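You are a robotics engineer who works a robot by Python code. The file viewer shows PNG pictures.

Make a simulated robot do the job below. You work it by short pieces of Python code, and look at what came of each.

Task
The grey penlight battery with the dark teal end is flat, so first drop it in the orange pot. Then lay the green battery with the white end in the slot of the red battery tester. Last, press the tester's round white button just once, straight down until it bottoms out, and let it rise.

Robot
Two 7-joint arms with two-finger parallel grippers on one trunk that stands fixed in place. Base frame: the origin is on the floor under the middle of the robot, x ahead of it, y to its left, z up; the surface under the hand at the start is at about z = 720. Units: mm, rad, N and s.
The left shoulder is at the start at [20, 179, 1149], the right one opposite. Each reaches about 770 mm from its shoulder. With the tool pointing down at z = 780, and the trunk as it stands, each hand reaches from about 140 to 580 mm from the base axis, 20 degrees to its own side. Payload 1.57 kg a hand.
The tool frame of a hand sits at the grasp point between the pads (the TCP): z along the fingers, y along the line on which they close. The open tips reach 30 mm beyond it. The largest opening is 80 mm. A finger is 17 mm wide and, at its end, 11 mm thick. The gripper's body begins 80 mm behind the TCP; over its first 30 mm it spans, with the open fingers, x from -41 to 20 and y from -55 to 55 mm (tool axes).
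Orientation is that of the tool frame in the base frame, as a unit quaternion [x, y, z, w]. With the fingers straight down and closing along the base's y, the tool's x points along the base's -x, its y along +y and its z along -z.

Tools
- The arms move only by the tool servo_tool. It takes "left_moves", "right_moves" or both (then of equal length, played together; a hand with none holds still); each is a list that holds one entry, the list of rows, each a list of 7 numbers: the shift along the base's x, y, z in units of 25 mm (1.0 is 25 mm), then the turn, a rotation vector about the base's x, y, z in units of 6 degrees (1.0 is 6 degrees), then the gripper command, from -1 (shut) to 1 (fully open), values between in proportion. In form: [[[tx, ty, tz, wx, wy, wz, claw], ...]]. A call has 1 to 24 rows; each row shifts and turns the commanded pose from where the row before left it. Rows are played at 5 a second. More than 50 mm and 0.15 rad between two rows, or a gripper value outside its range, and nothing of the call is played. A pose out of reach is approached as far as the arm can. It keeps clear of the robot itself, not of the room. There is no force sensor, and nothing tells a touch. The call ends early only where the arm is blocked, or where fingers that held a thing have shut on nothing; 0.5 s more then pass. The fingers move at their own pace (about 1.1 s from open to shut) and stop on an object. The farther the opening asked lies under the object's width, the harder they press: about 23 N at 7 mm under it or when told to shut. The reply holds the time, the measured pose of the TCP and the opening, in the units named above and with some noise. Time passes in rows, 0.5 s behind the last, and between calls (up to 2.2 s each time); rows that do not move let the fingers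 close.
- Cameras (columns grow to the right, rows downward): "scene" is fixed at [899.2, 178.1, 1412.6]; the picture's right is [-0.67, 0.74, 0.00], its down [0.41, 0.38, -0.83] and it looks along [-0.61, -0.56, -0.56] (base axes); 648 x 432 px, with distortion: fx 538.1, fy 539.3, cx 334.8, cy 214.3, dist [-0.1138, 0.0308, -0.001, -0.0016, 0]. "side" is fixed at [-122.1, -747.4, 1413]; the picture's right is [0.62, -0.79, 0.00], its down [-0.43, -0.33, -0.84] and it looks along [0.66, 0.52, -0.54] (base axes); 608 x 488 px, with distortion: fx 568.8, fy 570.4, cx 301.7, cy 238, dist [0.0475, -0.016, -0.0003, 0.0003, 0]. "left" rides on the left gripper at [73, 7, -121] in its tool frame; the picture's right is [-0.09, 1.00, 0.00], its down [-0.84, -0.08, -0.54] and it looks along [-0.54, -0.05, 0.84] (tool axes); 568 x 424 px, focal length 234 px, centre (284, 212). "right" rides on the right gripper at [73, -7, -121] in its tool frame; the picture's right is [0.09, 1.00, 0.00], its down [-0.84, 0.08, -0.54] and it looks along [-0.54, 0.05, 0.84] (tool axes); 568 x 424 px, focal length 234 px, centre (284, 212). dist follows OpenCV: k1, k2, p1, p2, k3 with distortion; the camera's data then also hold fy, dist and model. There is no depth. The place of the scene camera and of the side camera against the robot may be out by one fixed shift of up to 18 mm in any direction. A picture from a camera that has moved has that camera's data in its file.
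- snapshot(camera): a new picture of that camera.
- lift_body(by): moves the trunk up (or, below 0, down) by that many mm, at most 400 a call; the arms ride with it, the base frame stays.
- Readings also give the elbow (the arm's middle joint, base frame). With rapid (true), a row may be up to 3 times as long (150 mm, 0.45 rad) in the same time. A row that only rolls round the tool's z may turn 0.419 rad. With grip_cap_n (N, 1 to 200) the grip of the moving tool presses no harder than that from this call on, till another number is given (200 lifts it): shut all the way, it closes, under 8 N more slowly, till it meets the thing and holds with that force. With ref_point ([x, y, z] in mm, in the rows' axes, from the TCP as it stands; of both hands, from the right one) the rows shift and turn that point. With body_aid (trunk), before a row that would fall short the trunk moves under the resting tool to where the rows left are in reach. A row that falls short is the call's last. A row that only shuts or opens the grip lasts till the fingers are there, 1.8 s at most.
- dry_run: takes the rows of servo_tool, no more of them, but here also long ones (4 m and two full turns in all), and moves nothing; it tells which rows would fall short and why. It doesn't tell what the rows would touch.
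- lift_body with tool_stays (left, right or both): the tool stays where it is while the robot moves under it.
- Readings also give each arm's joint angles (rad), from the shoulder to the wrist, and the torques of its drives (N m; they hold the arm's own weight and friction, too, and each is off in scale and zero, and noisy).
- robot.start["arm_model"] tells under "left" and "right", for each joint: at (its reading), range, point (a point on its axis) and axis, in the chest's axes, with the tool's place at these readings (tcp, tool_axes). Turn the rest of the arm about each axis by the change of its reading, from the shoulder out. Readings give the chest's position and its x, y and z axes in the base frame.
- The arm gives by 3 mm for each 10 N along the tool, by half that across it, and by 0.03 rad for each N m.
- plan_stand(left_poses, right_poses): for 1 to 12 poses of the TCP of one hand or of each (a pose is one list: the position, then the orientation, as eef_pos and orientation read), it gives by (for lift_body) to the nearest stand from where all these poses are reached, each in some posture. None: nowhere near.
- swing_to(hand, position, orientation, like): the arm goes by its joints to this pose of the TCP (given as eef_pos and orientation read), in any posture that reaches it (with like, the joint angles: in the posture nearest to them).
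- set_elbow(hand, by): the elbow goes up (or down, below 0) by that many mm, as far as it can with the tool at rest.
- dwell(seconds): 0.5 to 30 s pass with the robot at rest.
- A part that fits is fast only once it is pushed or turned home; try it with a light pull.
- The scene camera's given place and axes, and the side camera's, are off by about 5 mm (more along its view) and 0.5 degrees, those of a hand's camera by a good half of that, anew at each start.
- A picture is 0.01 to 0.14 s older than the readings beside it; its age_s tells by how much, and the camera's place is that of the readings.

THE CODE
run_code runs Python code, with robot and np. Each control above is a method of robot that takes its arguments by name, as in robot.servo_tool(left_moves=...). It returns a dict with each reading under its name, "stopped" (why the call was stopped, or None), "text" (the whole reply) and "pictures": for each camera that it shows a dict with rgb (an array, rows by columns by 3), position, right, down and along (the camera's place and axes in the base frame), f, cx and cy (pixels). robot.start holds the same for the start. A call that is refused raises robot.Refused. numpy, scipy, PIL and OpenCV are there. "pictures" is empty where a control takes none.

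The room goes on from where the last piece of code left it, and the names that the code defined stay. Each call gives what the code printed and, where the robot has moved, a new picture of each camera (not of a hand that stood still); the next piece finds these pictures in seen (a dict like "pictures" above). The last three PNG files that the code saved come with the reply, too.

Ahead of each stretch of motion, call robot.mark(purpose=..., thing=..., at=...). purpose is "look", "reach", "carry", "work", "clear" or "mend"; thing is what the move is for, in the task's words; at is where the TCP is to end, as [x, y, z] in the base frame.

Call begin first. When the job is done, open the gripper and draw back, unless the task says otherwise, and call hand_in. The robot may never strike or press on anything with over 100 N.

Request:
begin()

```text
The code runs in /workdir/runs/start0.
clock: 0.0
left_eef_pos: [396.2, -61.3, 1212.0]
left_orientation: [-0.001, 1.0, 0.0, -0.001]
left_gripper_width: 80.0
left_joint angles: [2.087, -0.028, -1.354, 0.965, 1.918, -2.011, 1.129]
left_joint torques: [12.38, 1.91, 3.42, -0.81, 0.04, 0.14, 0.11]
left_elbow: [268.3, 144.9, 1297.4]
right_eef_pos: [250.6, -379.7, 1038.9]
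right_orientation: [0.0, 1.0, 0.0, 0.0]
right_gripper_width: 80.1
right_joint angles: [-0.552, 1.443, 1.009, 2.136, 1.728, -2.011, 0.508]
right_joint torques: [4.76, 7.47, 4.96, -0.61, -0.05, -0.06, 0.21]
right_elbow: [24.6, -469.9, 1129.0]
trunk travel left (down, up): [-203.0, 367.0]
chest position: [0.1, -0.0, 1148.9]
chest axes: [[1.0, 0.0002, 0.0], [-0.0002, 1.0, 0.0], [0.0, 0.0, 1.0]]
at 0 s; pictures: scene, right, left, side
```

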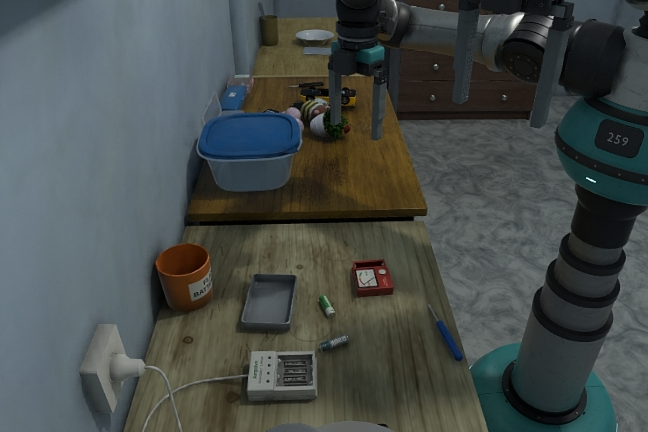

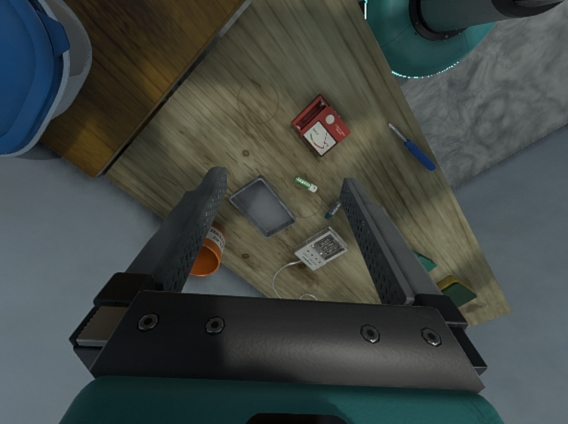

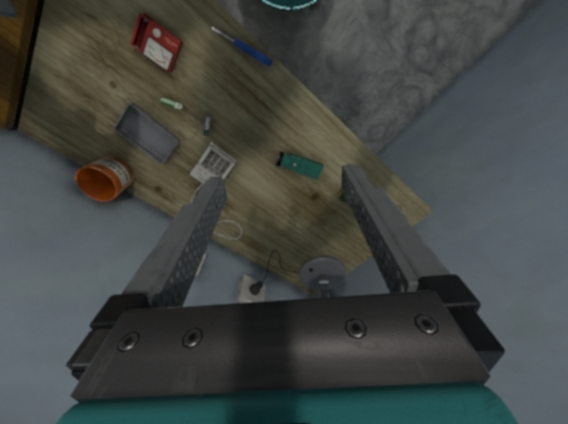

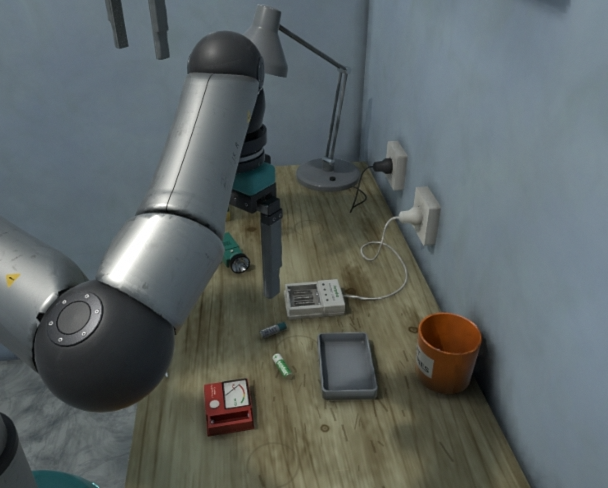

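```python
import cv2, json
from PIL import Image
P0=robot.start["pictures"]
for k,v in P0.items():
    print(k,{a:(b if a!='rgb' else b.shape) for a,b in v.items()})
print(robot.start.keys())
print(robot.start["arm_model"])
def crop(p,x0,y0,x1,y1,s,name,grid=None):
    im=Image.fromarray(p['rgb'] if isinstance(p,dict) else p).crop((x0,y0,x1,y1)).resize(((x1-x0)*s,(y1-y0)*s),Image.BICUBIC)
    im.save(name)
crop(P0['scene'],290,245,410,365,8,'a.png')
crop(P0['side'],190,310,320,440,8,'b.png')
crop(P0['right'],270,85,370,230,7,'c.png')
```

```text
scene {'position': array([ 899.2,  178.1, 1412.6]), 'right': array([-0.673 ,  0.7397,  0.    ]), 'down': array([ 0.4124,  0.3752, -0.8301]), 'along': array([-0.614 , -0.5587, -0.5575]), 'f': 538.1, 'cx': 334.8, 'cy': 214.3, 'fy': 539.3, 'dist': array([-0.1138,  0.0308, -0.001 , -0.0016,  0.    ]), 'model': 'radial', 'age_s': 0.101, 'rgb': (432, 648, 3)}
right {'position': array([ 177.5, -385.9, 1160.6]), 'right': array([-9.160e-02,  9.958e-01, -2.000e-04]), 'down': array([0.8378, 0.0773, 0.5404]), 'along': array([ 0.5382,  0.0493, -0.8414]), 'f': 234.2, 'cx': 284.0, 'cy': 212.0, 'age_s': 0.05, 'rgb': (424, 568, 3)}
left {'position': array([ 321.3,  -53.7, 1331.6]), 'right': array([ 9.210e-02,  9.957e-01, -3.000e-04]), 'down': array([ 0.8374, -0.0774,  0.5409]), 'along': array([ 0.5386, -0.0501, -0.8411]), 'f': 234.2, 'cx': 284.0, 'cy': 212.0, 'age_s': 0.042, 'rgb': (424, 568, 3)}
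side {'position': array([-122.1, -747.4, 1413. ]), 'right': array([ 0.6157, -0.7879,  0.    ]), 'down': array([-0.4256, -0.3326, -0.8416]), 'along': array([ 0.6631,  0.5182, -0.5401]), 'f': 568.8, 'cx': 301.7, 'cy': 238.0, 'fy': 570.4, 'dist': array([ 0.0475, -0.016 , -0.0003,  0.0003,  0.    ]), 'model': 'radial', 'age_s': 0.113, 'rgb': (488, 608, 3)}
dict_keys(['stopped', 'text', 'clock', 'left_eef_pos', 'left_orientation', 'left_gripper_width', 'left_joint angles', 'left_joint torques', 'left_elbow', 'right_eef_pos', 'right_orientation', 'right_gripper_width', 'right_joint angles', 'right_joint torques', 'right_elbow', 'trunk travel left (down, up)', 'chest position', 'chest axes', 'pictures', 'arm_model'])
{'left': {'at': [2.08741, -0.02723, -1.35385, 0.96482, 1.91742, -2.0101, 1.12853], 'range': [[-1.15192, 2.96706], [-0.40143, 2.56563], [-2.56563, 2.56563], [0.03491, 2.51327], [-2.86234, 2.86234], [-2.00713, 2.00713], [-3.00197, 3.00197]], 'point': [[20.0, 113.2, 0.0], [20.0, 179.2, 0.0], [95.9, 176.8, 43.1], [269.4, 143.6, 148.7], [325.2, 88.4, 193.9], [396.2, -61.1, 271.5], [396.1, -61.1, 216.5]], 'axis': [[0.0, -1.0, 0.0], [-0.494, 0.0, 0.8695], [-0.8691, 0.0273, -0.4938], [0.4773, -0.2152, -0.852], [-0.3886, 0.8179, -0.4243], [-0.9034, -0.4287, 0.0009], [0.0012, -0.0005, 1.0]], 'slides': [False, False, False, False, False, False, False], 'tcp': [395.9, -61.0, 61.5], 'tool_axes': [[-1.0, -0.0009, 0.0012], [-0.0009, 1.0, 0.0005], [-0.0012, 0.0005, -1.0]]}, 'right': {'at': [-0.5517, 1.44374, 1.0081, 2.13541, 1.7277, -2.00992, 0.50754], 'range': [[-1.15192, 2.96706], [-0.40143, 2.56563], [-2.56563, 2.56563], [0.03491, 2.51327], [-2.86234, 2.86234], [-2.00713, 2.00713], [-3.00197, 3.00197]], 'point': [[20.0, -113.2, 0.0], [20.0, -179.2, 0.0], [14.2, -265.9, -9.4], [26.0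, -471.1, -19.1], [106.0, -458.6, 21.5], [250.5, -378.1, 99.2], [250.5, -378.1, 44.2]], 'axis': [[0.0, -1.0, 0.0], [-0.8516, 0.0, 0.5241], [-0.0664, -0.9919, -0.1079], [-0.443, -0.0676, 0.894], [0.7908, 0.4403, 0.4252], [0.4864, -0.8737, 0.0002], [0.0, -0.0002, -1.0]], 'slides': [False, False, False, False, False, False, False], 'tcp': [250.5, -378.1, -110.8], 'tool_axes': [[-1.0, -0.0004, 0.0], [-0.0004, 1.0, -0.0002], [0.0, -0.0002, -1.0]]}}
at 0 s; pictures: a.png, b.png, c.png
```

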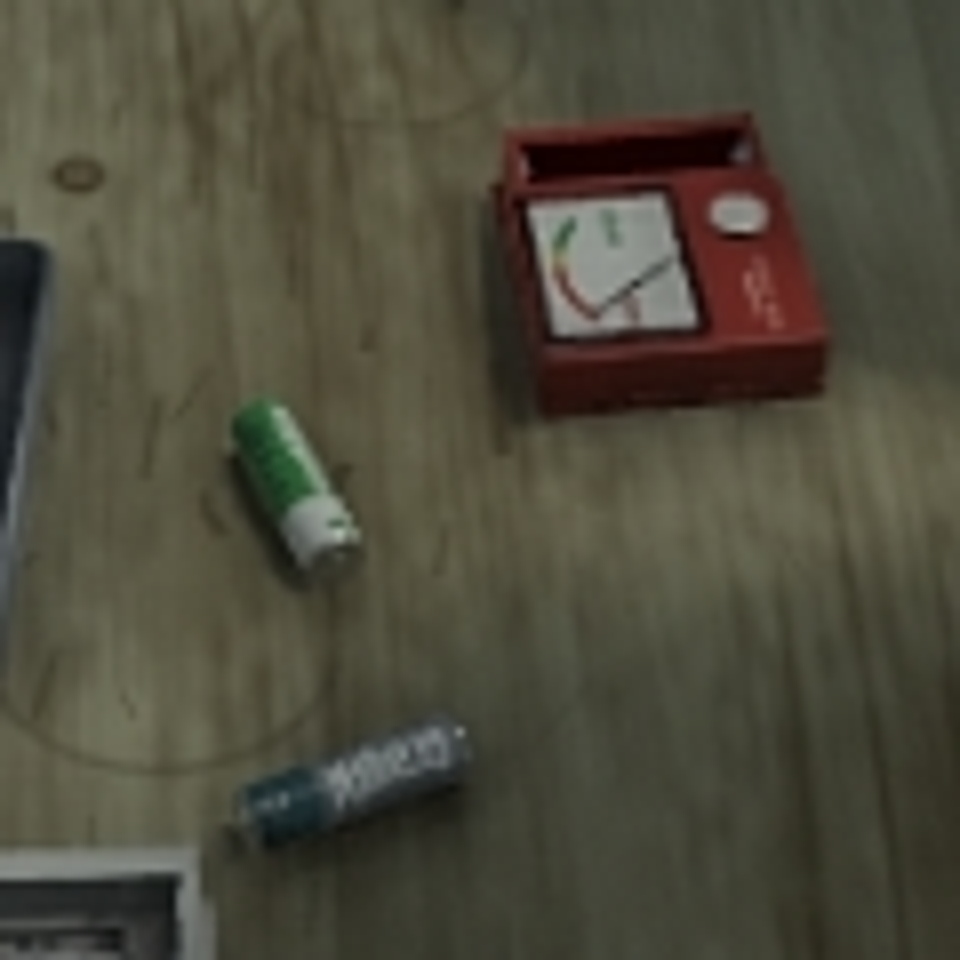

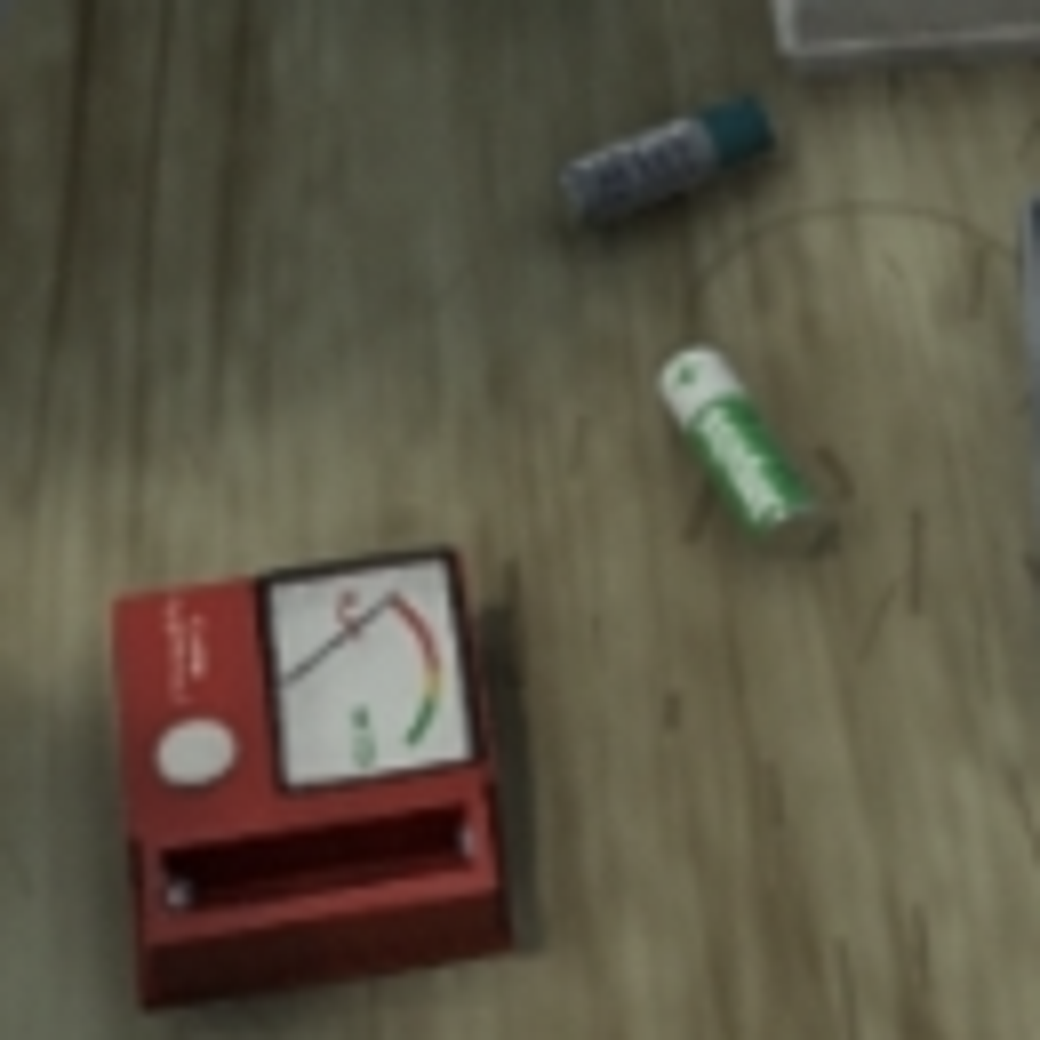

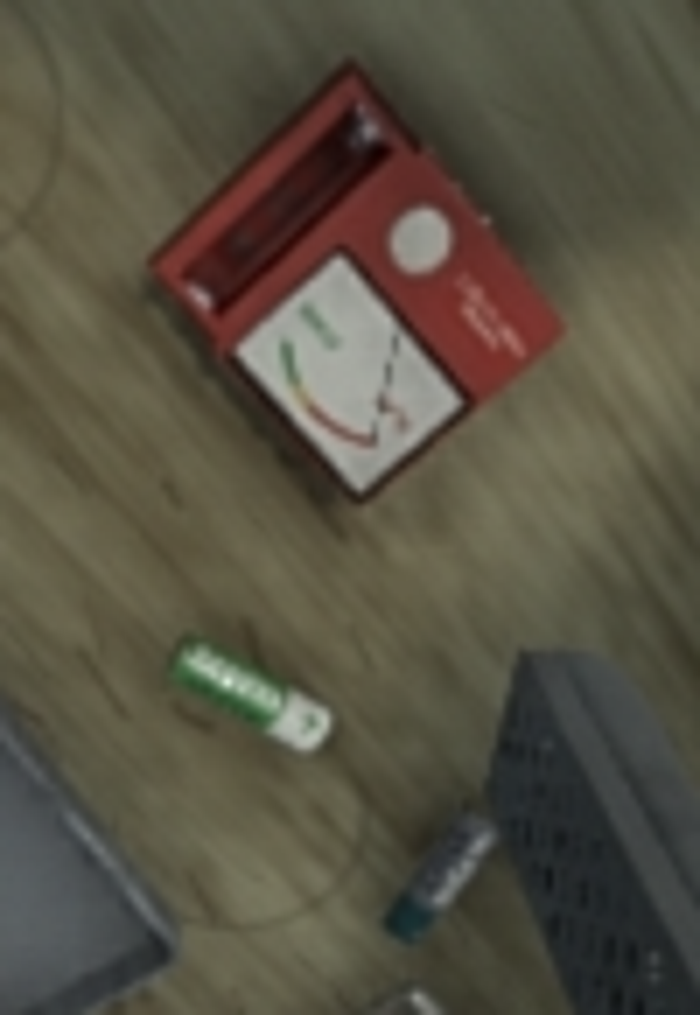

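```python
from scipy.spatial.transform import Rotation as R
from scipy.optimize import least_squares
def K(p): return np.array([[p['f'],0,p['cx']],[0,p.get('fy',p['f']),p['cy']],[0,0,1.]])
def Rm(p):
    M=np.array([p['right'],p['down'],p['along']],float)
    u,s,vt=np.linalg.svd(M); return u@vt
def ray(p,u,v):
    d=np.array(p.get('dist',np.zeros(5)),float)
    x=cv2.undistortPoints(np.array([[[u,v]]],float),K(p),d)[0,0]
    r=Rm(p).T@np.array([x[0],x[1],1]); return np.array(p['position'],float),r/np.linalg.norm(r)
def proj(p,X):
    X=np.atleast_2d(np.array(X,float)); c=(X-p['position'])@Rm(p).T
    d=np.array(p.get('dist',np.zeros(5)),float)
    return cv2.projectPoints(c,np.zeros(3),np.zeros(3),K(p),d)[0].reshape(-1,2)
def onz(p,u,v,z):
    o,r=ray(p,u,v); return o+r*(z-o[2])/r[2]
def tri(obs):
    A=np.zeros((3,3));b=np.zeros(3)
    for p,u,v in obs:
        o,r=ray(p,u,v);M=np.eye(3)-np.outer(r,r);A+=M;b+=M@o
    X=np.linalg.solve(A,b)
    return X,[np.round(proj(p,X)[0]-[u,v],1) for p,u,v in obs]
def avg(cam,n=6):
    ps=[robot.snapshot(camera=cam)['pictures'][cam] for i in range(n)]
    q=dict(ps[0]); q['rgb']=np.clip(np.mean([p['rgb'].astype(float) for p in ps],0)+.5,0,255).astype(np.uint8)
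    for k in ['position','right','down','along']: q[k]=np.mean([p[k] for p in ps],0)
    print(cam,np.std([p['position'] for p in ps],0))
    return q
np.set_printoptions(precision=2,suppress=True)
A={c:avg(c) for c in ['scene','side','right','left']}
print(robot.snapshot(camera='side')['text'])
def cs(x,y): return (A['scene'],290+x/8-.5,245+y/8-.5)
def cd(x,y): return (A['side'],190+x/8-.5,310+y/8-.5)
def cr(x,y): return (A['right'],270+x/7-.5,85+y/7-.5)
pts={'button':[cs(738,212),cd(196,751),cr(420,240)],
'dial1':[cs(529,203),cd(472,760),cr(236,352)],
'dial2':[cs(664,194),cd(289,785),cr(340,254)],
'dial3':[cs(697,326),cd(270,585),cr(467,402)],
'dial4':[cs(553,336),cd(445,560),cr(361,496)],
'corner':[cs(828,338),cd(112,597),cr(566,326)],
'green':[cs(296,484),cd(738,445),cr(252,695)],
'grey':[cs(355,783),cd(668,160),cr(442,878)]}
for k,o in pts.items():
    print(k,tri(o),tri(o[:2])[0],onz(*o[2],730))
crop(A['left'],60,0,260,210,5,'a.png')
crop(A['right'],170,70,450,300,4,'b.png')
```

```text
scene [0. 0. 0.]
side [0. 0. 0.]
right [0. 0. 0.]
left [0. 0. 0.]
taken
button (array([ 251.36, -294.51,  749.88]), [array([-2. , -1.6]), array([1.4, 4.1]), array([5.2, 1.3])]) [ 254.31 -288.02  751.32] [ 253.67 -299.48  730.  ]
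dial1 (array([ 281.46, -334.92,  749.15]), [array([-2. , -1.8]), array([1.2, 3.8]), array([4.7, 1.2])]) [ 284.43 -328.58  750.06] [ 284.95 -341.32  730.  ]
dial2 (array([ 256.66, -312.87,  748.89]), [array([-1.9, -1.7]), array([1.4, 4.1]), array([5. , 1.4])]) [ 259.82 -306.32  750.11] [ 258.77 -318.72  730.  ]
dial3 (array([ 289.01, -275.85,  748.84]), [array([-1.6, -1.5]), array([1.3, 3.9]), array([4.3, 1.5])]) [ 292.1  -269.95  750.73] [ 292.14 -279.35  730.  ]
dial4 (array([ 314.61, -298.22,  749.43]), [array([-1.7, -1.5]), array([1.5, 3.5]), array([4.3, 1.1])]) [ 317.29 -292.33  750.94] [ 319.7  -302.51  730.  ]
corner (array([ 269.33, -253.17,  745.91]), [array([-2. , -1.6]), array([1.4, 4.6]), array([5.3, 1.7])]) [ 272.82 -246.36  748.33] [ 270.76 -258.27  730.  ]
green (array([ 380.61, -316.74,  737.68]), [array([-1.1, -1.8]), array([1.5, 3.9]), array([3.7, 1.7])]) [ 384.18 -310.63  739.75] [ 381.2  -323.47  730.  ]
grey (array([ 438.05, -248.33,  734.93]), [array([-2.1, -1.6]), array([1.1, 3.8]), array([3.8, 1.5])]) [ 441.08 -242.07  738.08] [ 437.9  -255.91  730.  ]
at 0 s; pictures: a.png, b.png
```

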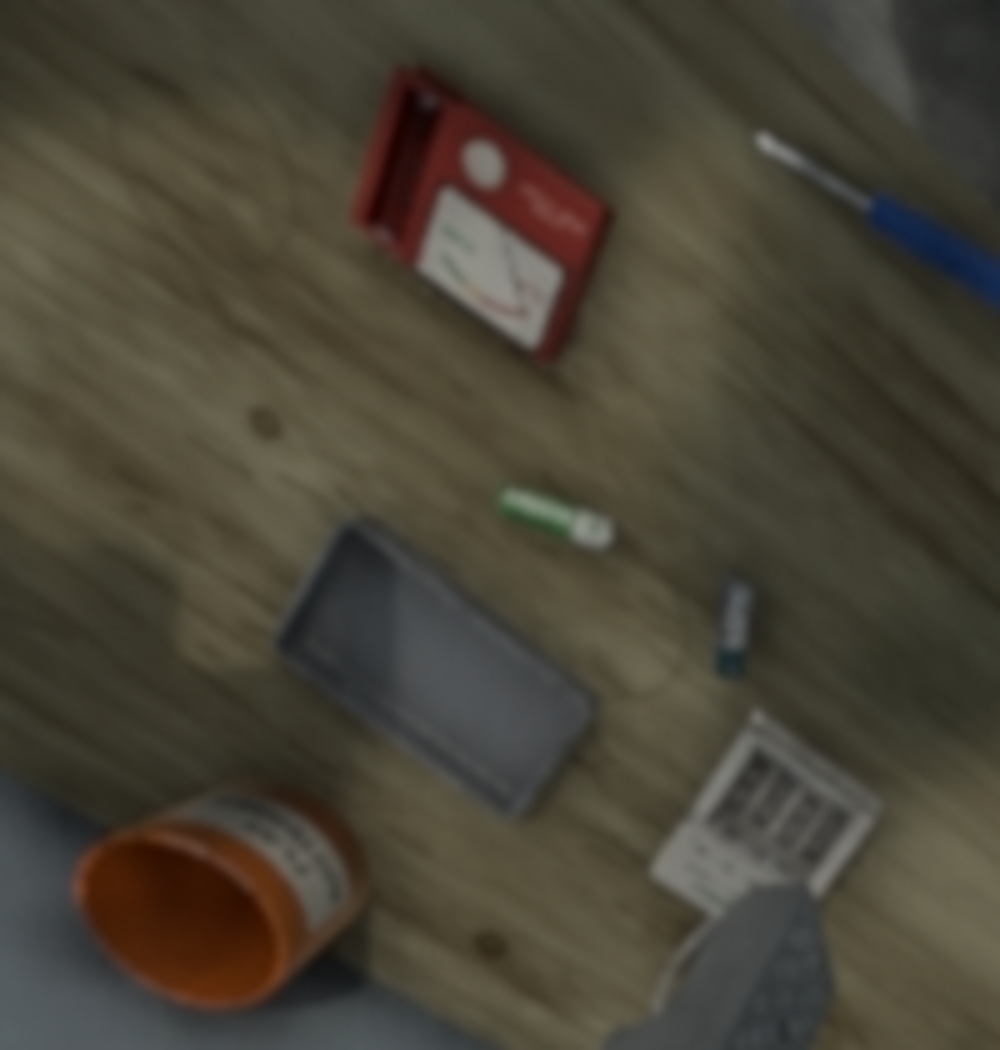

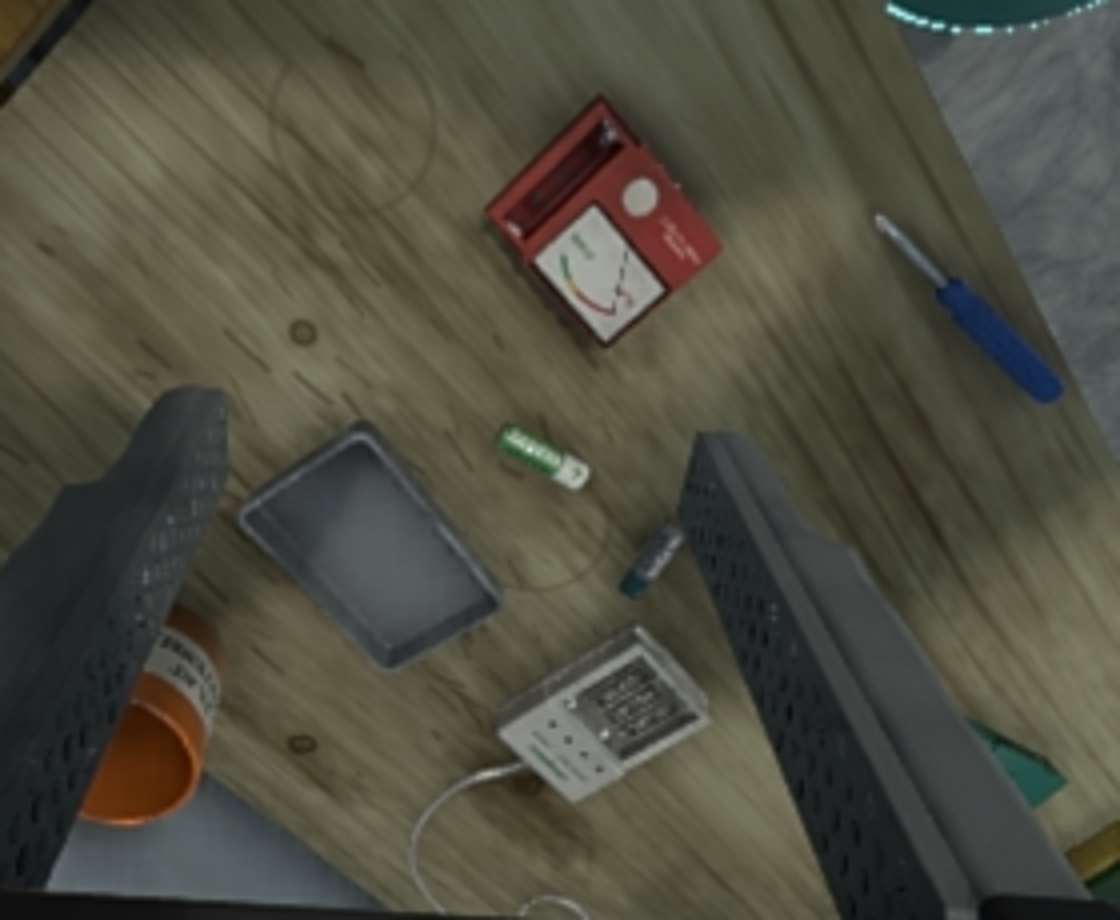

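```python
def crop(p,x0,y0,x1,y1,s,name=None,gam=1.0):
    a=p['rgb'] if isinstance(p,dict) else p
    a=(255*(a/255.)**gam).astype(np.uint8)
    im=Image.fromarray(a).crop((x0,y0,x1,y1)).resize(((x1-x0)*s,(y1-y0)*s),Image.BICUBIC)
    if name: im.save(name)
    return im
crop(A['scene'],310,30,570,150,5,'a.png',.7)
crop(A['side'],230,200,500,440,4,'b.png',.7)
crop(A['scene'],140,230,370,410,5,'c.png',.7)
for h in ['left','right']:
    t=np.array(robot.start[h+'_eef_pos'])
    for s in (-1,1):
        X=t+[0,s*45.5,-30]
        print(h,s,proj(A['scene'],X),proj(A['side'],X),proj(A[h],X))
```

```text
left -1 [[448.82 104.28]] [[168.96  66.39]] [[220.29 192.46]]
left 1 [[523.64 128.06]] [[127.57  55.05]] [[347.71 181.88]]
right -1 [[329.34 125.41]] [[279.75 305.07]] [[219.01 178.26]]
right 1 [[368.76 140.61]] [[221.19 275.01]] [[345.92 188.87]]
at 0 s; pictures: a.png, b.png, c.png
```

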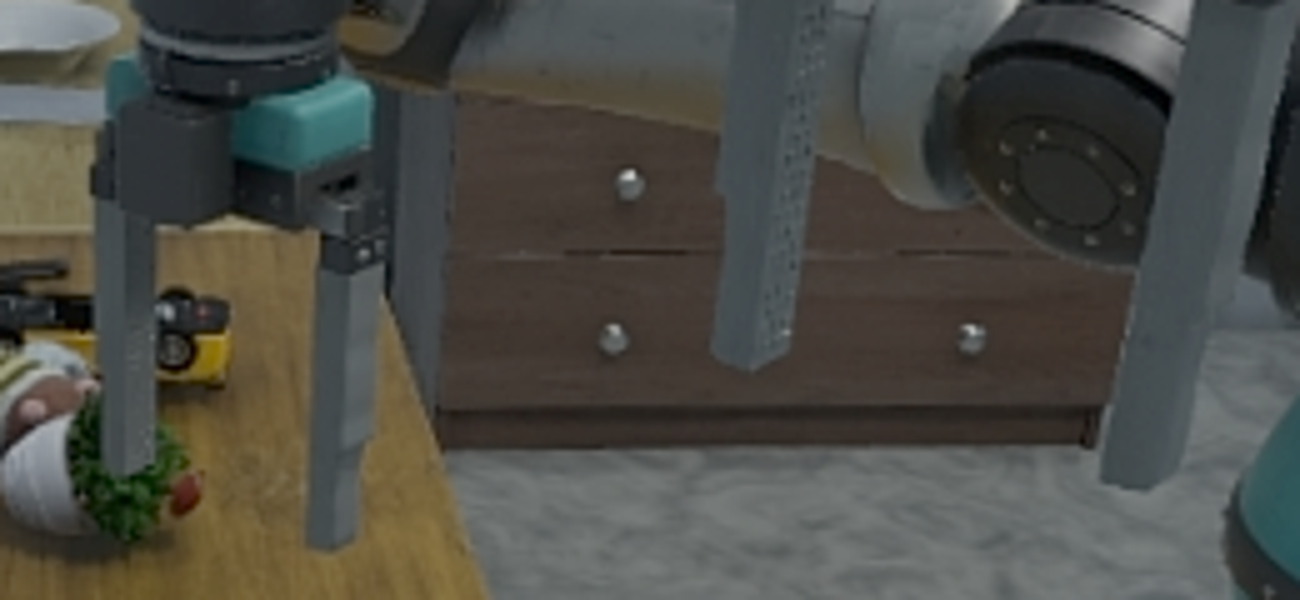

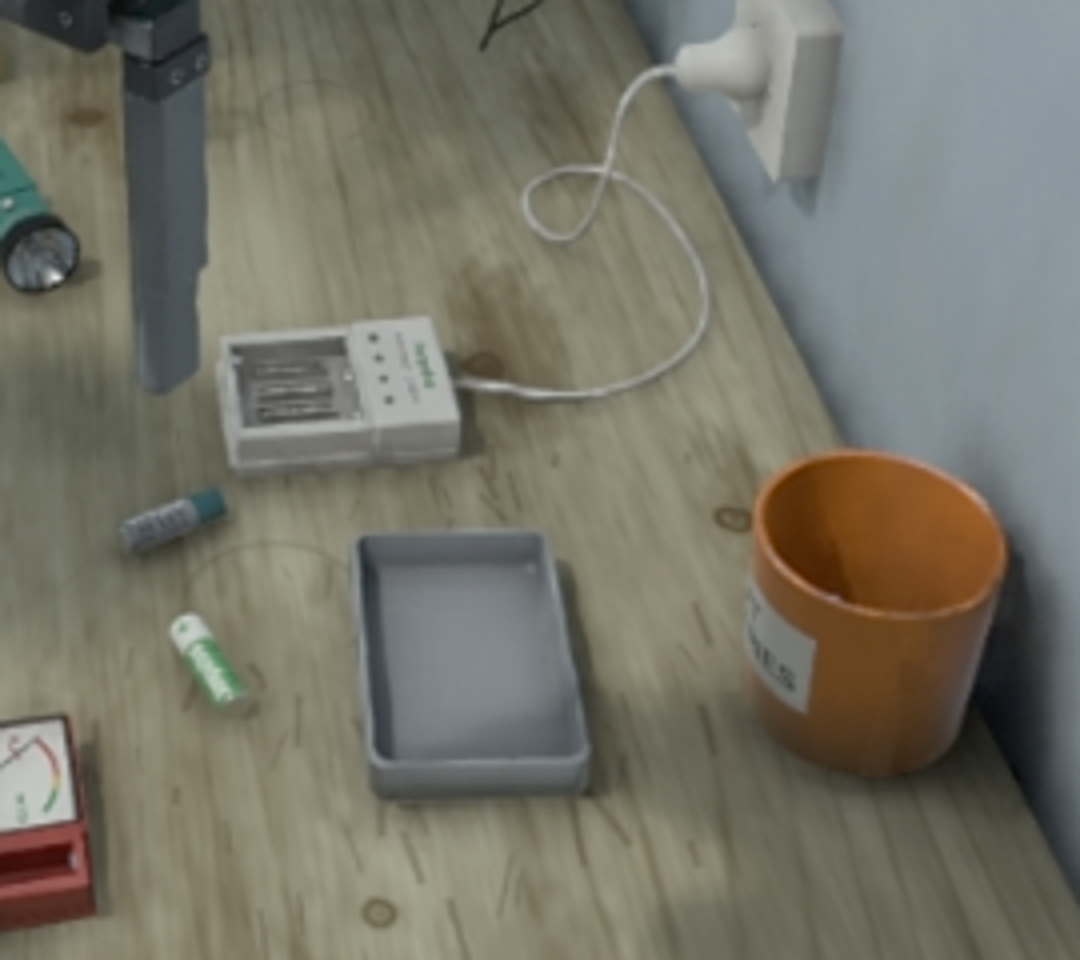

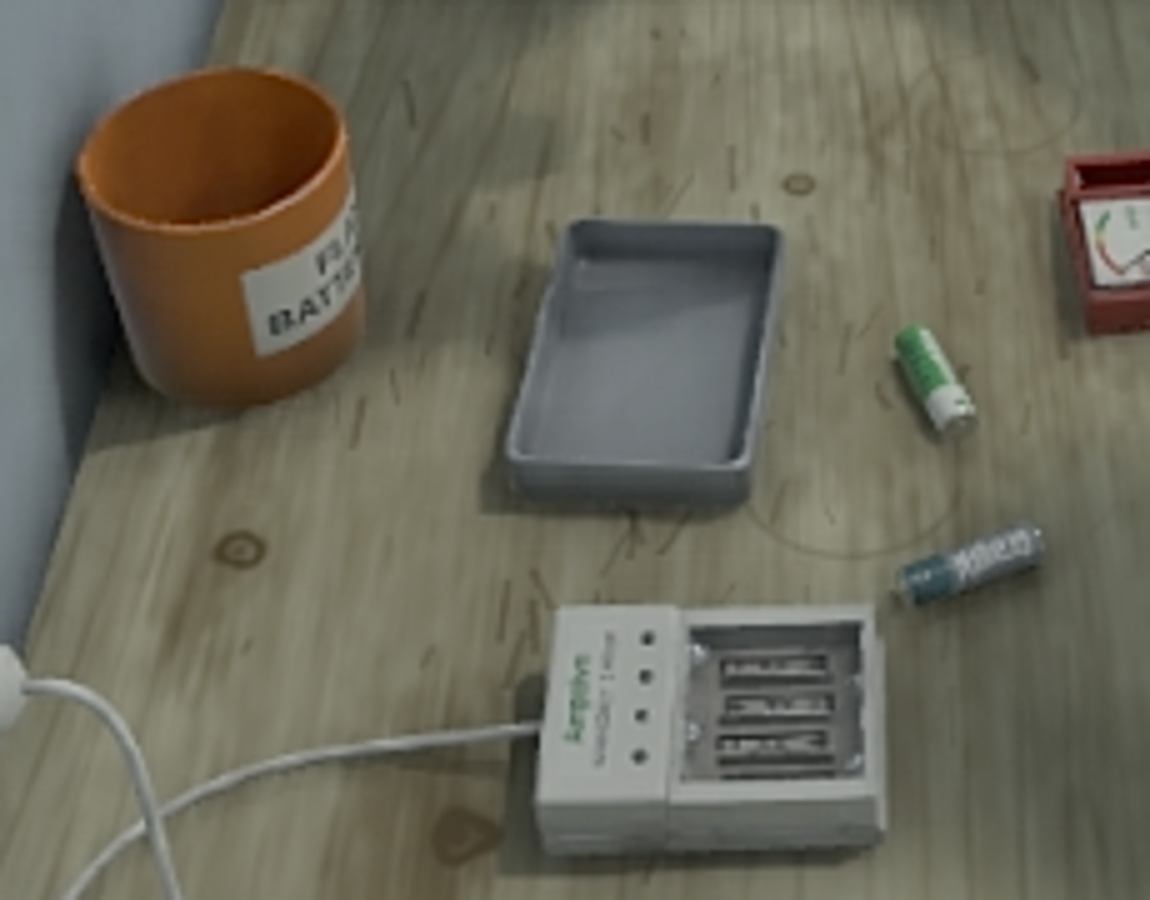

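```python
def px(x0,y0,s): return lambda x,y:(x0+x/s-.5,y0+y/s-.5)
OBS=[] # (view, point name, u, v, sigma)
VIEWS={'scene0':('scene',A['scene']),'side0':('side',A['side']),'right0':('right',A['right']),'left0':('left',A['left'])}
for k,o in pts.items():
    for vn,(p,u,v) in zip(['scene0','side0','right0'],o): OBS.append((vn,k,u,v,.5 if k not in('green','grey') else .8))
def add(vn,f,d,s=.5):
    for k,(x,y) in d.items(): OBS.append((vn,k,*f(x,y),s))
add('scene0',px(310,30,5),{'r-':(129,470),'r+':(333,544),'l-':(752,354),'l+':(1140,479)},1.)
add('side0',px(230,200,4),{'r-':(168,378)},1.)
add('side0',px(0,0,1),{'l-':(162.5,57),'l+':(121.5,46)},1.5)
add('side0',px(230,200,4),{'k1':(379,912),'k2':(733,518),'led1':(389,400),'led4':(373,338),'pot':(879,533)})
add('scene0',px(140,230,5),{'k1':(799,183),'k2':(240,549),'led1':(648,638),'led4':(639,756),'pot':(213,150)})
add('right0',px(170,70,4),{'k1':(302,332),'k2':(302,744),'led1':(552,724),'led4':(599,769)})
add('left0',px(60,0,5),{'k1':(264,423),'k2':(490,945),'button':(483,163),'dial1':(418,265),'dial2':(446,186),'dial3':(566,268),'dial4':(535,348),'green':(556,518),'grey':(735,628),'pot':(182,917)},.7)
FIX={}
for h in ['left','right']:
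    t=np.array(robot.start[h+'_eef_pos'])
    FIX[h[0]+'-']=(t+[0,-45.5,-30],1.); FIX[h[0]+'+']=(t+[0,45.5,-30],1.)
CAMS=['scene','side','right','left']
def corr(p,cam,th):
    i=CAMS.index(cam); e=th[6*i:6*i+6]; q=dict(p); M=Rm(p)
    q['position']=np.array(p['position'])+M.T@e[:3]+(th[24:27] if i<2 else 0)
    M2=R.from_rotvec(np.radians(e[3:])).as_matrix()@M
    q['right'],q['down'],q['along']=M2
    return q
def BA(extra=None,verbose=True):
    names=sorted({o[1] for o in OBS})
    X0=[]
    for n in names:
        ob=[(VIEWS[o[0]][1],o[2],o[3]) for o in OBS if o[1]==n]
        X0.append(FIX[n][0] if n in FIX else tri(ob)[0])
    def res(x):
        th=x[:27];X=dict(zip(names,x[27:].reshape(-1,3)))
        V={k:corr(p,c,th) for k,(c,p) in VIEWS.items()}
        r=[(proj(V[vn],X[n])[0]-[u,v])/s for vn,n,u,v,s in OBS]
        r+=[(X[n]-FIX[n][0])/FIX[n][1] for n in names if n in FIX]
        r.append(th/np.array([3,3,5,.35,.35,.35]*2+[1.7,1.7,2.5,.2,.2,.2]*2+[8,8,8]))
        if extra: r+=extra(X)
        return np.concatenate(r)
    s=least_squares(res,np.concatenate([np.zeros(27),np.ravel(X0)]))
    C=np.linalg.inv(s.jac.T@s.jac); sd=np.sqrt(np.diag(C))
    X=dict(zip(names,s.x[27:].reshape(-1,3)))
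    if verbose:
        print('cost',s.cost,len(s.fun)-len(s.x));print(s.x[:24].reshape(4,6),s.x[24:27])
        for n,d in zip(names,sd[27:].reshape(-1,3)): print(n,X[n],d)
        for o,r in zip(OBS,s.fun[:2*len(OBS)].reshape(-1,2)):
            if np.abs(r).max()>2: print('out',o,r)
    return s.x[:27],X
TH,X=BA(lambda X:[np.array([X['k1'][2]-X['k2'][2]])/.2])
```

```text
cost 9.744277479677015 72
[[-0.69  0.32  3.38  0.    0.13  0.15]
 [ 0.33  0.12 -0.62  0.26 -0.11 -0.01]
 [-0.48  0.03  0.38  0.06  0.04  0.04]
 [ 0.19  0.76  2.13  0.12 -0.09  0.02]] [ -1.05 -10.55  -6.61]
button [ 252.11 -302.73  742.24] [1.3  1.28 1.98]
corner [ 270.06 -261.32  739.  ] [1.34 1.31 2.01]
dial1 [ 282.5  -343.27  740.93] [1.31 1.31 1.99]
dial2 [ 257.57 -321.07  740.95] [1.3  1.29 1.99]
dial3 [ 289.77 -283.83  741.34] [1.31 1.28 1.97]
dial4 [ 315.64 -306.25  741.59] [1.32 1.3  1.97]
green [ 382.   -324.96  730.15] [1.51 1.48 2.24]
grey [ 438.94 -256.31  728.24] [1.59 1.49 2.26]
k1 [ 331.21 -447.5   721.63] [1.38 1.49 2.11]
k2 [ 598.97 -447.    721.63] [1.9  1.73 2.12]
l+ [ 396.23  -15.64 1182.03] [0.93 0.86 0.85]
l- [ 396.16 -106.85 1182.32] [0.91 0.86 0.82]
led1 [ 543.97 -297.56  748.18] [1.7  1.48 2.05]
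led4 [ 577.02 -264.53  748.27] [1.76 1.5  2.08]
pot [ 532.68 -534.71  809.49] [1.79 1.74 1.93]
r+ [ 250.33 -334.   1009.09] [0.95 0.92 0.91]
r- [ 250.43 -425.22 1008.65] [0.89 0.88 0.89]
at 0 s; pictures: none, as the robot has not moved
```

```python
def top(p,x0,x1,y0,y1,z,s,gam=.7,grid=10):
    # picture right = +x, up = +y
    xs=x0+(np.arange(int((x1-x0)*s))+.5)/s; ys=y1-(np.arange(int((y1-y0)*s))+.5)/s
    XX,YY=np.meshgrid(xs,ys); Pn=np.stack([XX,YY,np.full_like(XX,z)],-1).reshape(-1,3)
    uv=fproj(p,Pn).reshape(XX.shape+(2,)).astype(np.float32)
    im=cv2.remap((255*(p['rgb']/255.)**gam).astype(np.uint8),uv[...,0],uv[...,1],cv2.INTER_CUBIC)
    if grid:
        for x in np.arange(np.ceil(x0/grid)*grid,x1,grid):
            for y in np.arange(np.ceil(y0/grid)*grid,y1,grid):
                cv2.circle(im,(int((x-x0)*s),int((y1-y)*s)),1,(0,255,255),-1)
            cv2.putText(im,str(int(x)),(int((x-x0)*s)-10,10),0,.35,(255,255,0))
        for y in np.arange(np.ceil(y0/grid)*grid,y1,grid): cv2.putText(im,str(int(y)),(0,int((y1-y)*s)+3),0,.35,(255,255,0))
    return im
def fproj(p,X):
    c=(np.atleast_2d(X)-p['position'])@Rm(p).T; x=c[:,0]/c[:,2];y=c[:,1]/c[:,2]
    k1,k2,p1,p2,k3=p.get('dist',np.zeros(5)); r2=x*x+y*y; g=1+k1*r2+k2*r2**2
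    xd=x*g+2*p1*x*y+p2*(r2+2*x*x); yd=y*g+p1*(r2+2*y*y)+2*p2*x*y
    return np.stack([xd*p['f']+p['cx'],yd*p.get('fy',p['f'])+p['cy']],-1)
V={k:corr(p,c,TH) for k,(c,p) in VIEWS.items()}
Image.fromarray(np.hstack([top(V[k],150,750,-700,-100,721.5,1.2,grid=50) for k in ['scene0','side0']])).save('a.png')
Image.fromarray(np.hstack([top(V[k],340,510,-370,-200,728.5,3.5,grid=10) for k in ['scene0','side0','right0']])).save('b.png')
Image.fromarray(np.hstack([top(V[k],205,330,-375,-250,739,5,grid=10) for k in ['scene0','side0','right0']])).save('c.png')
```

```text
at 0 s; pictures: a.png, b.png, c.png
```

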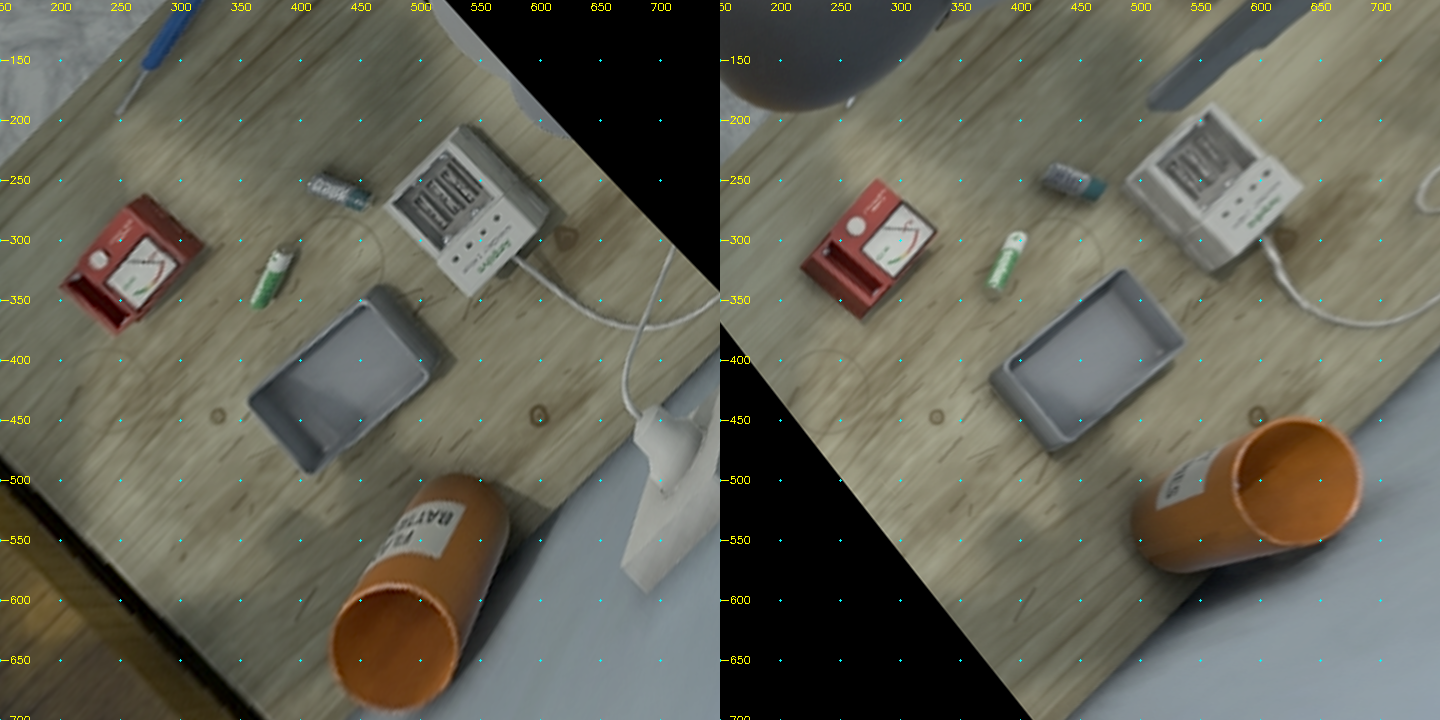

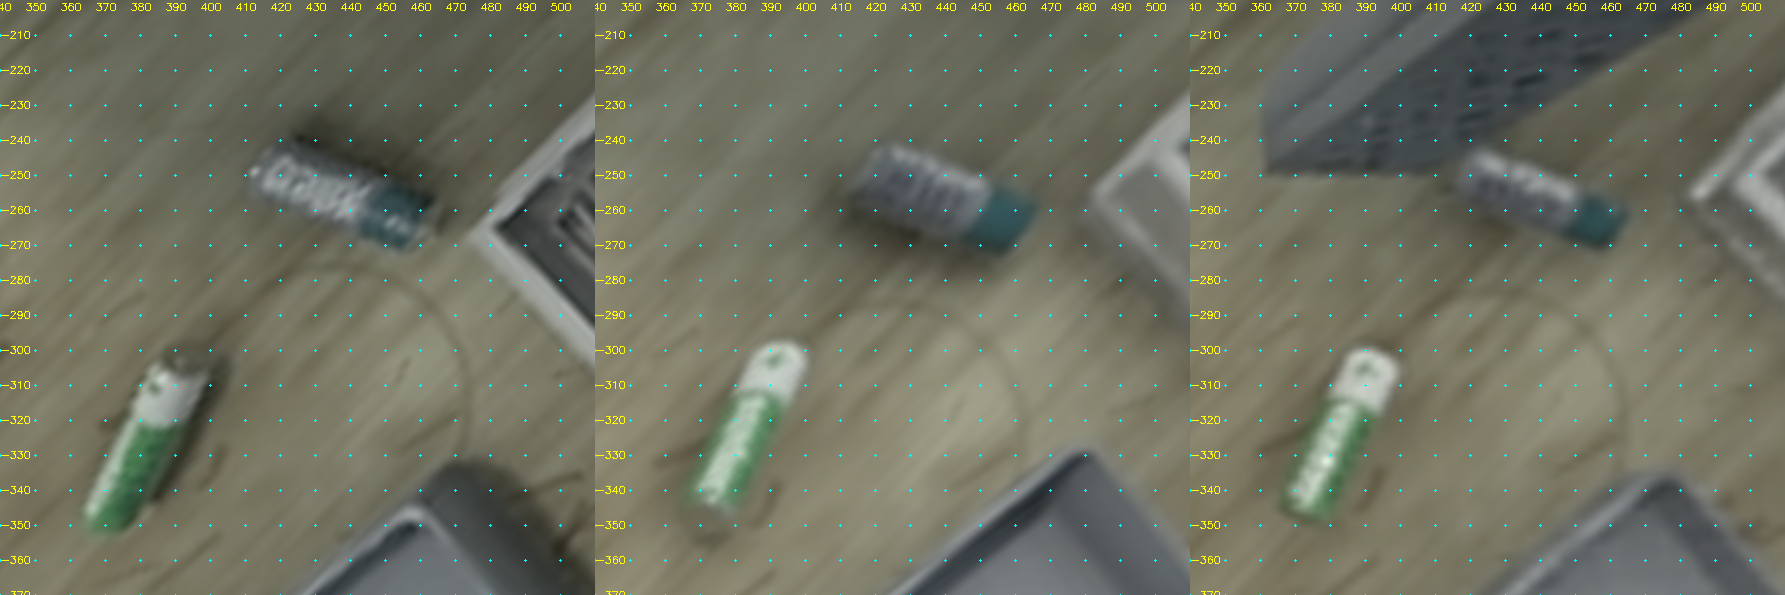

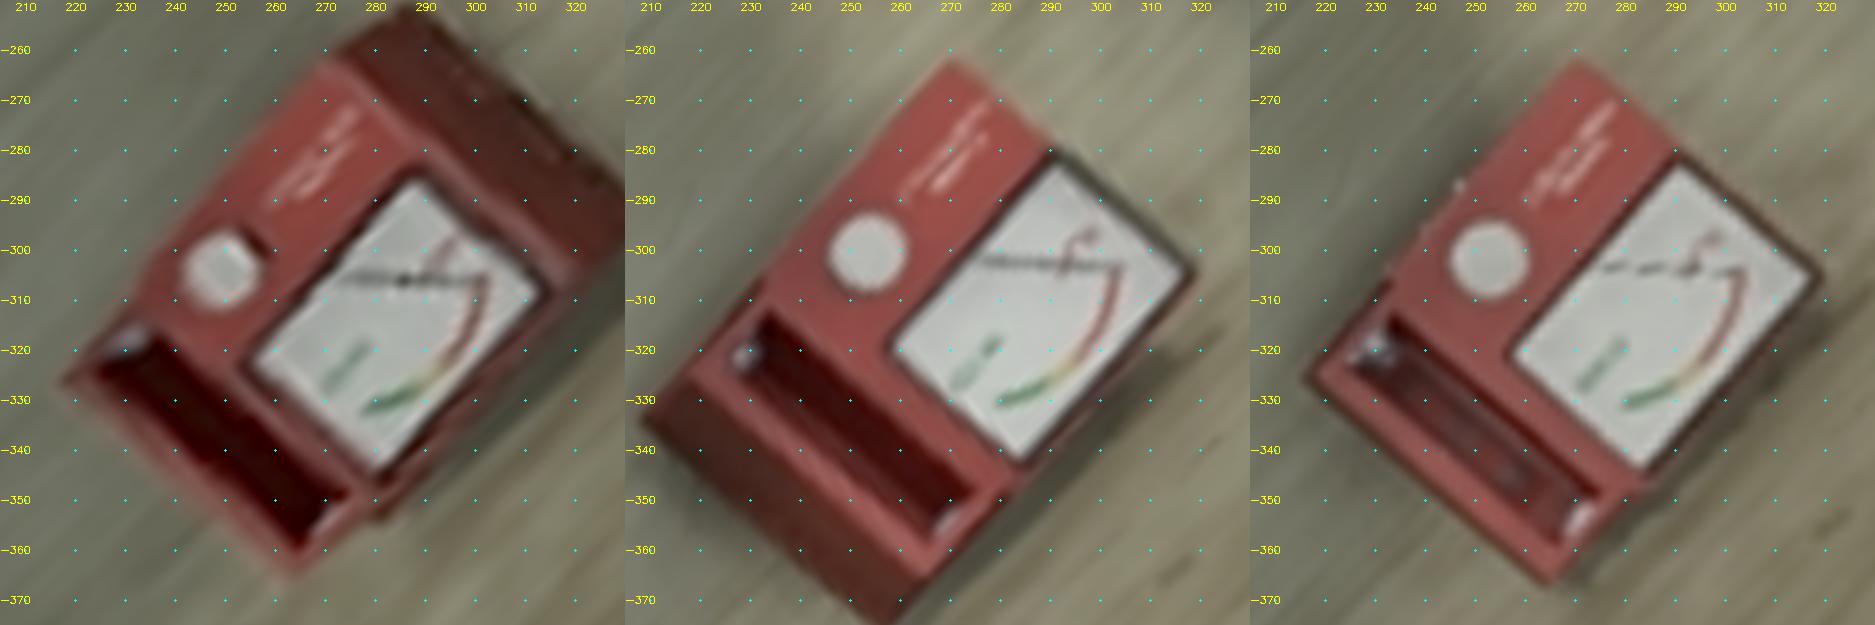

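```python
from scipy.spatial.transform import Slerp
from scipy.special import comb
R0=R.from_quat([0,1,0,0])
def ori(yaw,tilt=0,tdir=None):
    # yaw about z; tilt leans the finger tips toward heading tdir
    r=R.from_euler('z',yaw,degrees=True)*R0
    if tilt:
        a=np.radians(yaw if tdir is None else tdir); r=R.from_rotvec(np.radians(tilt)*np.array([np.sin(a),-np.cos(a),0]))*r
    return r
CMD={'p':np.array(robot.start['right_eef_pos'],float),'r':R.from_quat(robot.start['right_orientation']),'w':80.}
def mkrows(ctrl,r1,w1,n,rspan=(0,1),wspan=(0,1),st=None):
    st=st or CMD
    Pn=np.array([st['p']]+list(ctrl),float); m=len(Pn)-1
    t=np.linspace(0,1,400); B=sum(comb(m,i)*(t**i*(1-t)**(m-i))[:,None]*Pn[i] for i in range(m+1))
    L=np.r_[0,np.cumsum(np.linalg.norm(np.diff(B,axis=0),axis=1))]+t*1e-9; L/=L[-1]
    u=np.arange(n+1)/n; s=.5-.5*np.cos(np.pi*u)
    ps=np.stack([np.interp(s,L,B[:,k]) for k in range(3)],1)
    ur=np.clip((u-rspan[0])/(rspan[1]-rspan[0]),0,1); sr=.6*(.5-.5*np.cos(np.pi*ur))+.4*ur
    rs=Slerp([0,1],R.concatenate([st['r'],r1]))(np.clip(sr,0,1))
    ws=st['w']+(w1-st['w'])*np.clip((u-wspan[0])/(wspan[1]-wspan[0]),0,1)
    rows=[[*((ps[i+1]-ps[i])/25),*(np.degrees((rs[i+1]*rs[i].inv()).as_rotvec())/6),ws[i+1]/40-1] for i in range(n)]
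    return [[float(x) for x in r] for r in rows],{'p':Pn[-1],'r':r1,'w':w1}
def show(o):
    global LAST; LAST=o
    r=R.from_quat(o['right_orientation'])
    print('stopped',o['stopped'],'t',o['clock'],'pos',o['right_eef_pos'],'cmd',CMD['p'],'rot err deg',np.degrees((r*CMD['r'].inv()).as_rotvec()),'w',o['right_gripper_width'])
    print(' q',o['right_joint angles'],'tau',o['right_joint torques'],'elbow',o['right_elbow'],'chest',o['chest position'])
def play(rows,st,**k):
    o=robot.servo_tool(right_moves=[rows],**k); CMD.update(st); show(o); return o
def lim(rows):
    a=np.array(rows); return np.linalg.norm(a[:,:3],axis=1).max()*25, np.radians(np.linalg.norm(a[:,3:6],axis=1).max()*6)
def longrows(poses,st=None):
    st=st or CMD; p,r=st['p'],st['r']; rows=[]
    for q,s in poses:
        q=np.array(q,float); rows.append([float(x) for x in [*((q-p)/25),*(np.degrees((s*r.inv()).as_rotvec())/6),0]]); p,r=q,s
    return rows
for tilt in (20,25,30,35):
    rp=ori(-35,tilt); bat=np.array([532.7,-534.7,800]); tp=bat-rp.apply([0,0,25])
    seq=[([439,-256.3,800],ori(-23.5)),([439,-256.3,754],ori(-23.5)),([439,-266.3,850],ori(-23.5)),(tp-rp.apply([0,0,50]),rp),(tp,rp),(tp-rp.apply([0,0,50]),rp),([382,-325,800],ori(66)),([382,-325,755],ori(66)),([382,-325,800],ori(66)),([249,-335.5,800],ori(-41.5)),([249,-335.5,770],ori(-41.5))]
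    print(tilt,tp,robot.dry_run(right_moves=[longrows(seq)])['text'])
```

```text
20 [ 525.7  -529.8   823.49] right hand would fall short: row 1, 2, 3, 4, 5, 6, 7, 8 (row 1: joint 1, 2 at its end (1 is at the shoulder); short by 22.0 mm and 0.017 rad; another posture of the arm reaches the last pose; with body_aid the robot looks for a place from which the rows are in reach)
25 [ 524.05 -528.64  822.66] right hand would fall short: row 1, 2, 3, 5, 8 (row 1: joint 1, 2 at its end (1 is at the shoulder); short by 22.0 mm and 0.017 rad; another posture of the arm reaches the last pose; with body_aid the robot looks for a place from which the rows are in reach)
30 [ 522.46 -527.53  821.65] right hand would fall short: row 1, 2, 3, 5, 8 (row 1: joint 1, 2 at its end (1 is at the shoulder); short by 22.0 mm and 0.017 rad; another posture of the arm reaches the last pose; with body_aid the robot looks for a place from which the rows are in reach)
35 [ 520.95 -526.48  820.48] right hand would fall short: row 1, 2, 3, 5, 8 (row 1: joint 1, 2 at its end (1 is at the shoulder); short by 22.0 mm and 0.017 rad; another posture of the arm reaches the last pose; with body_aid the robot looks for a place from which the rows are in reach)
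at 0 s; pictures: scene, side
```

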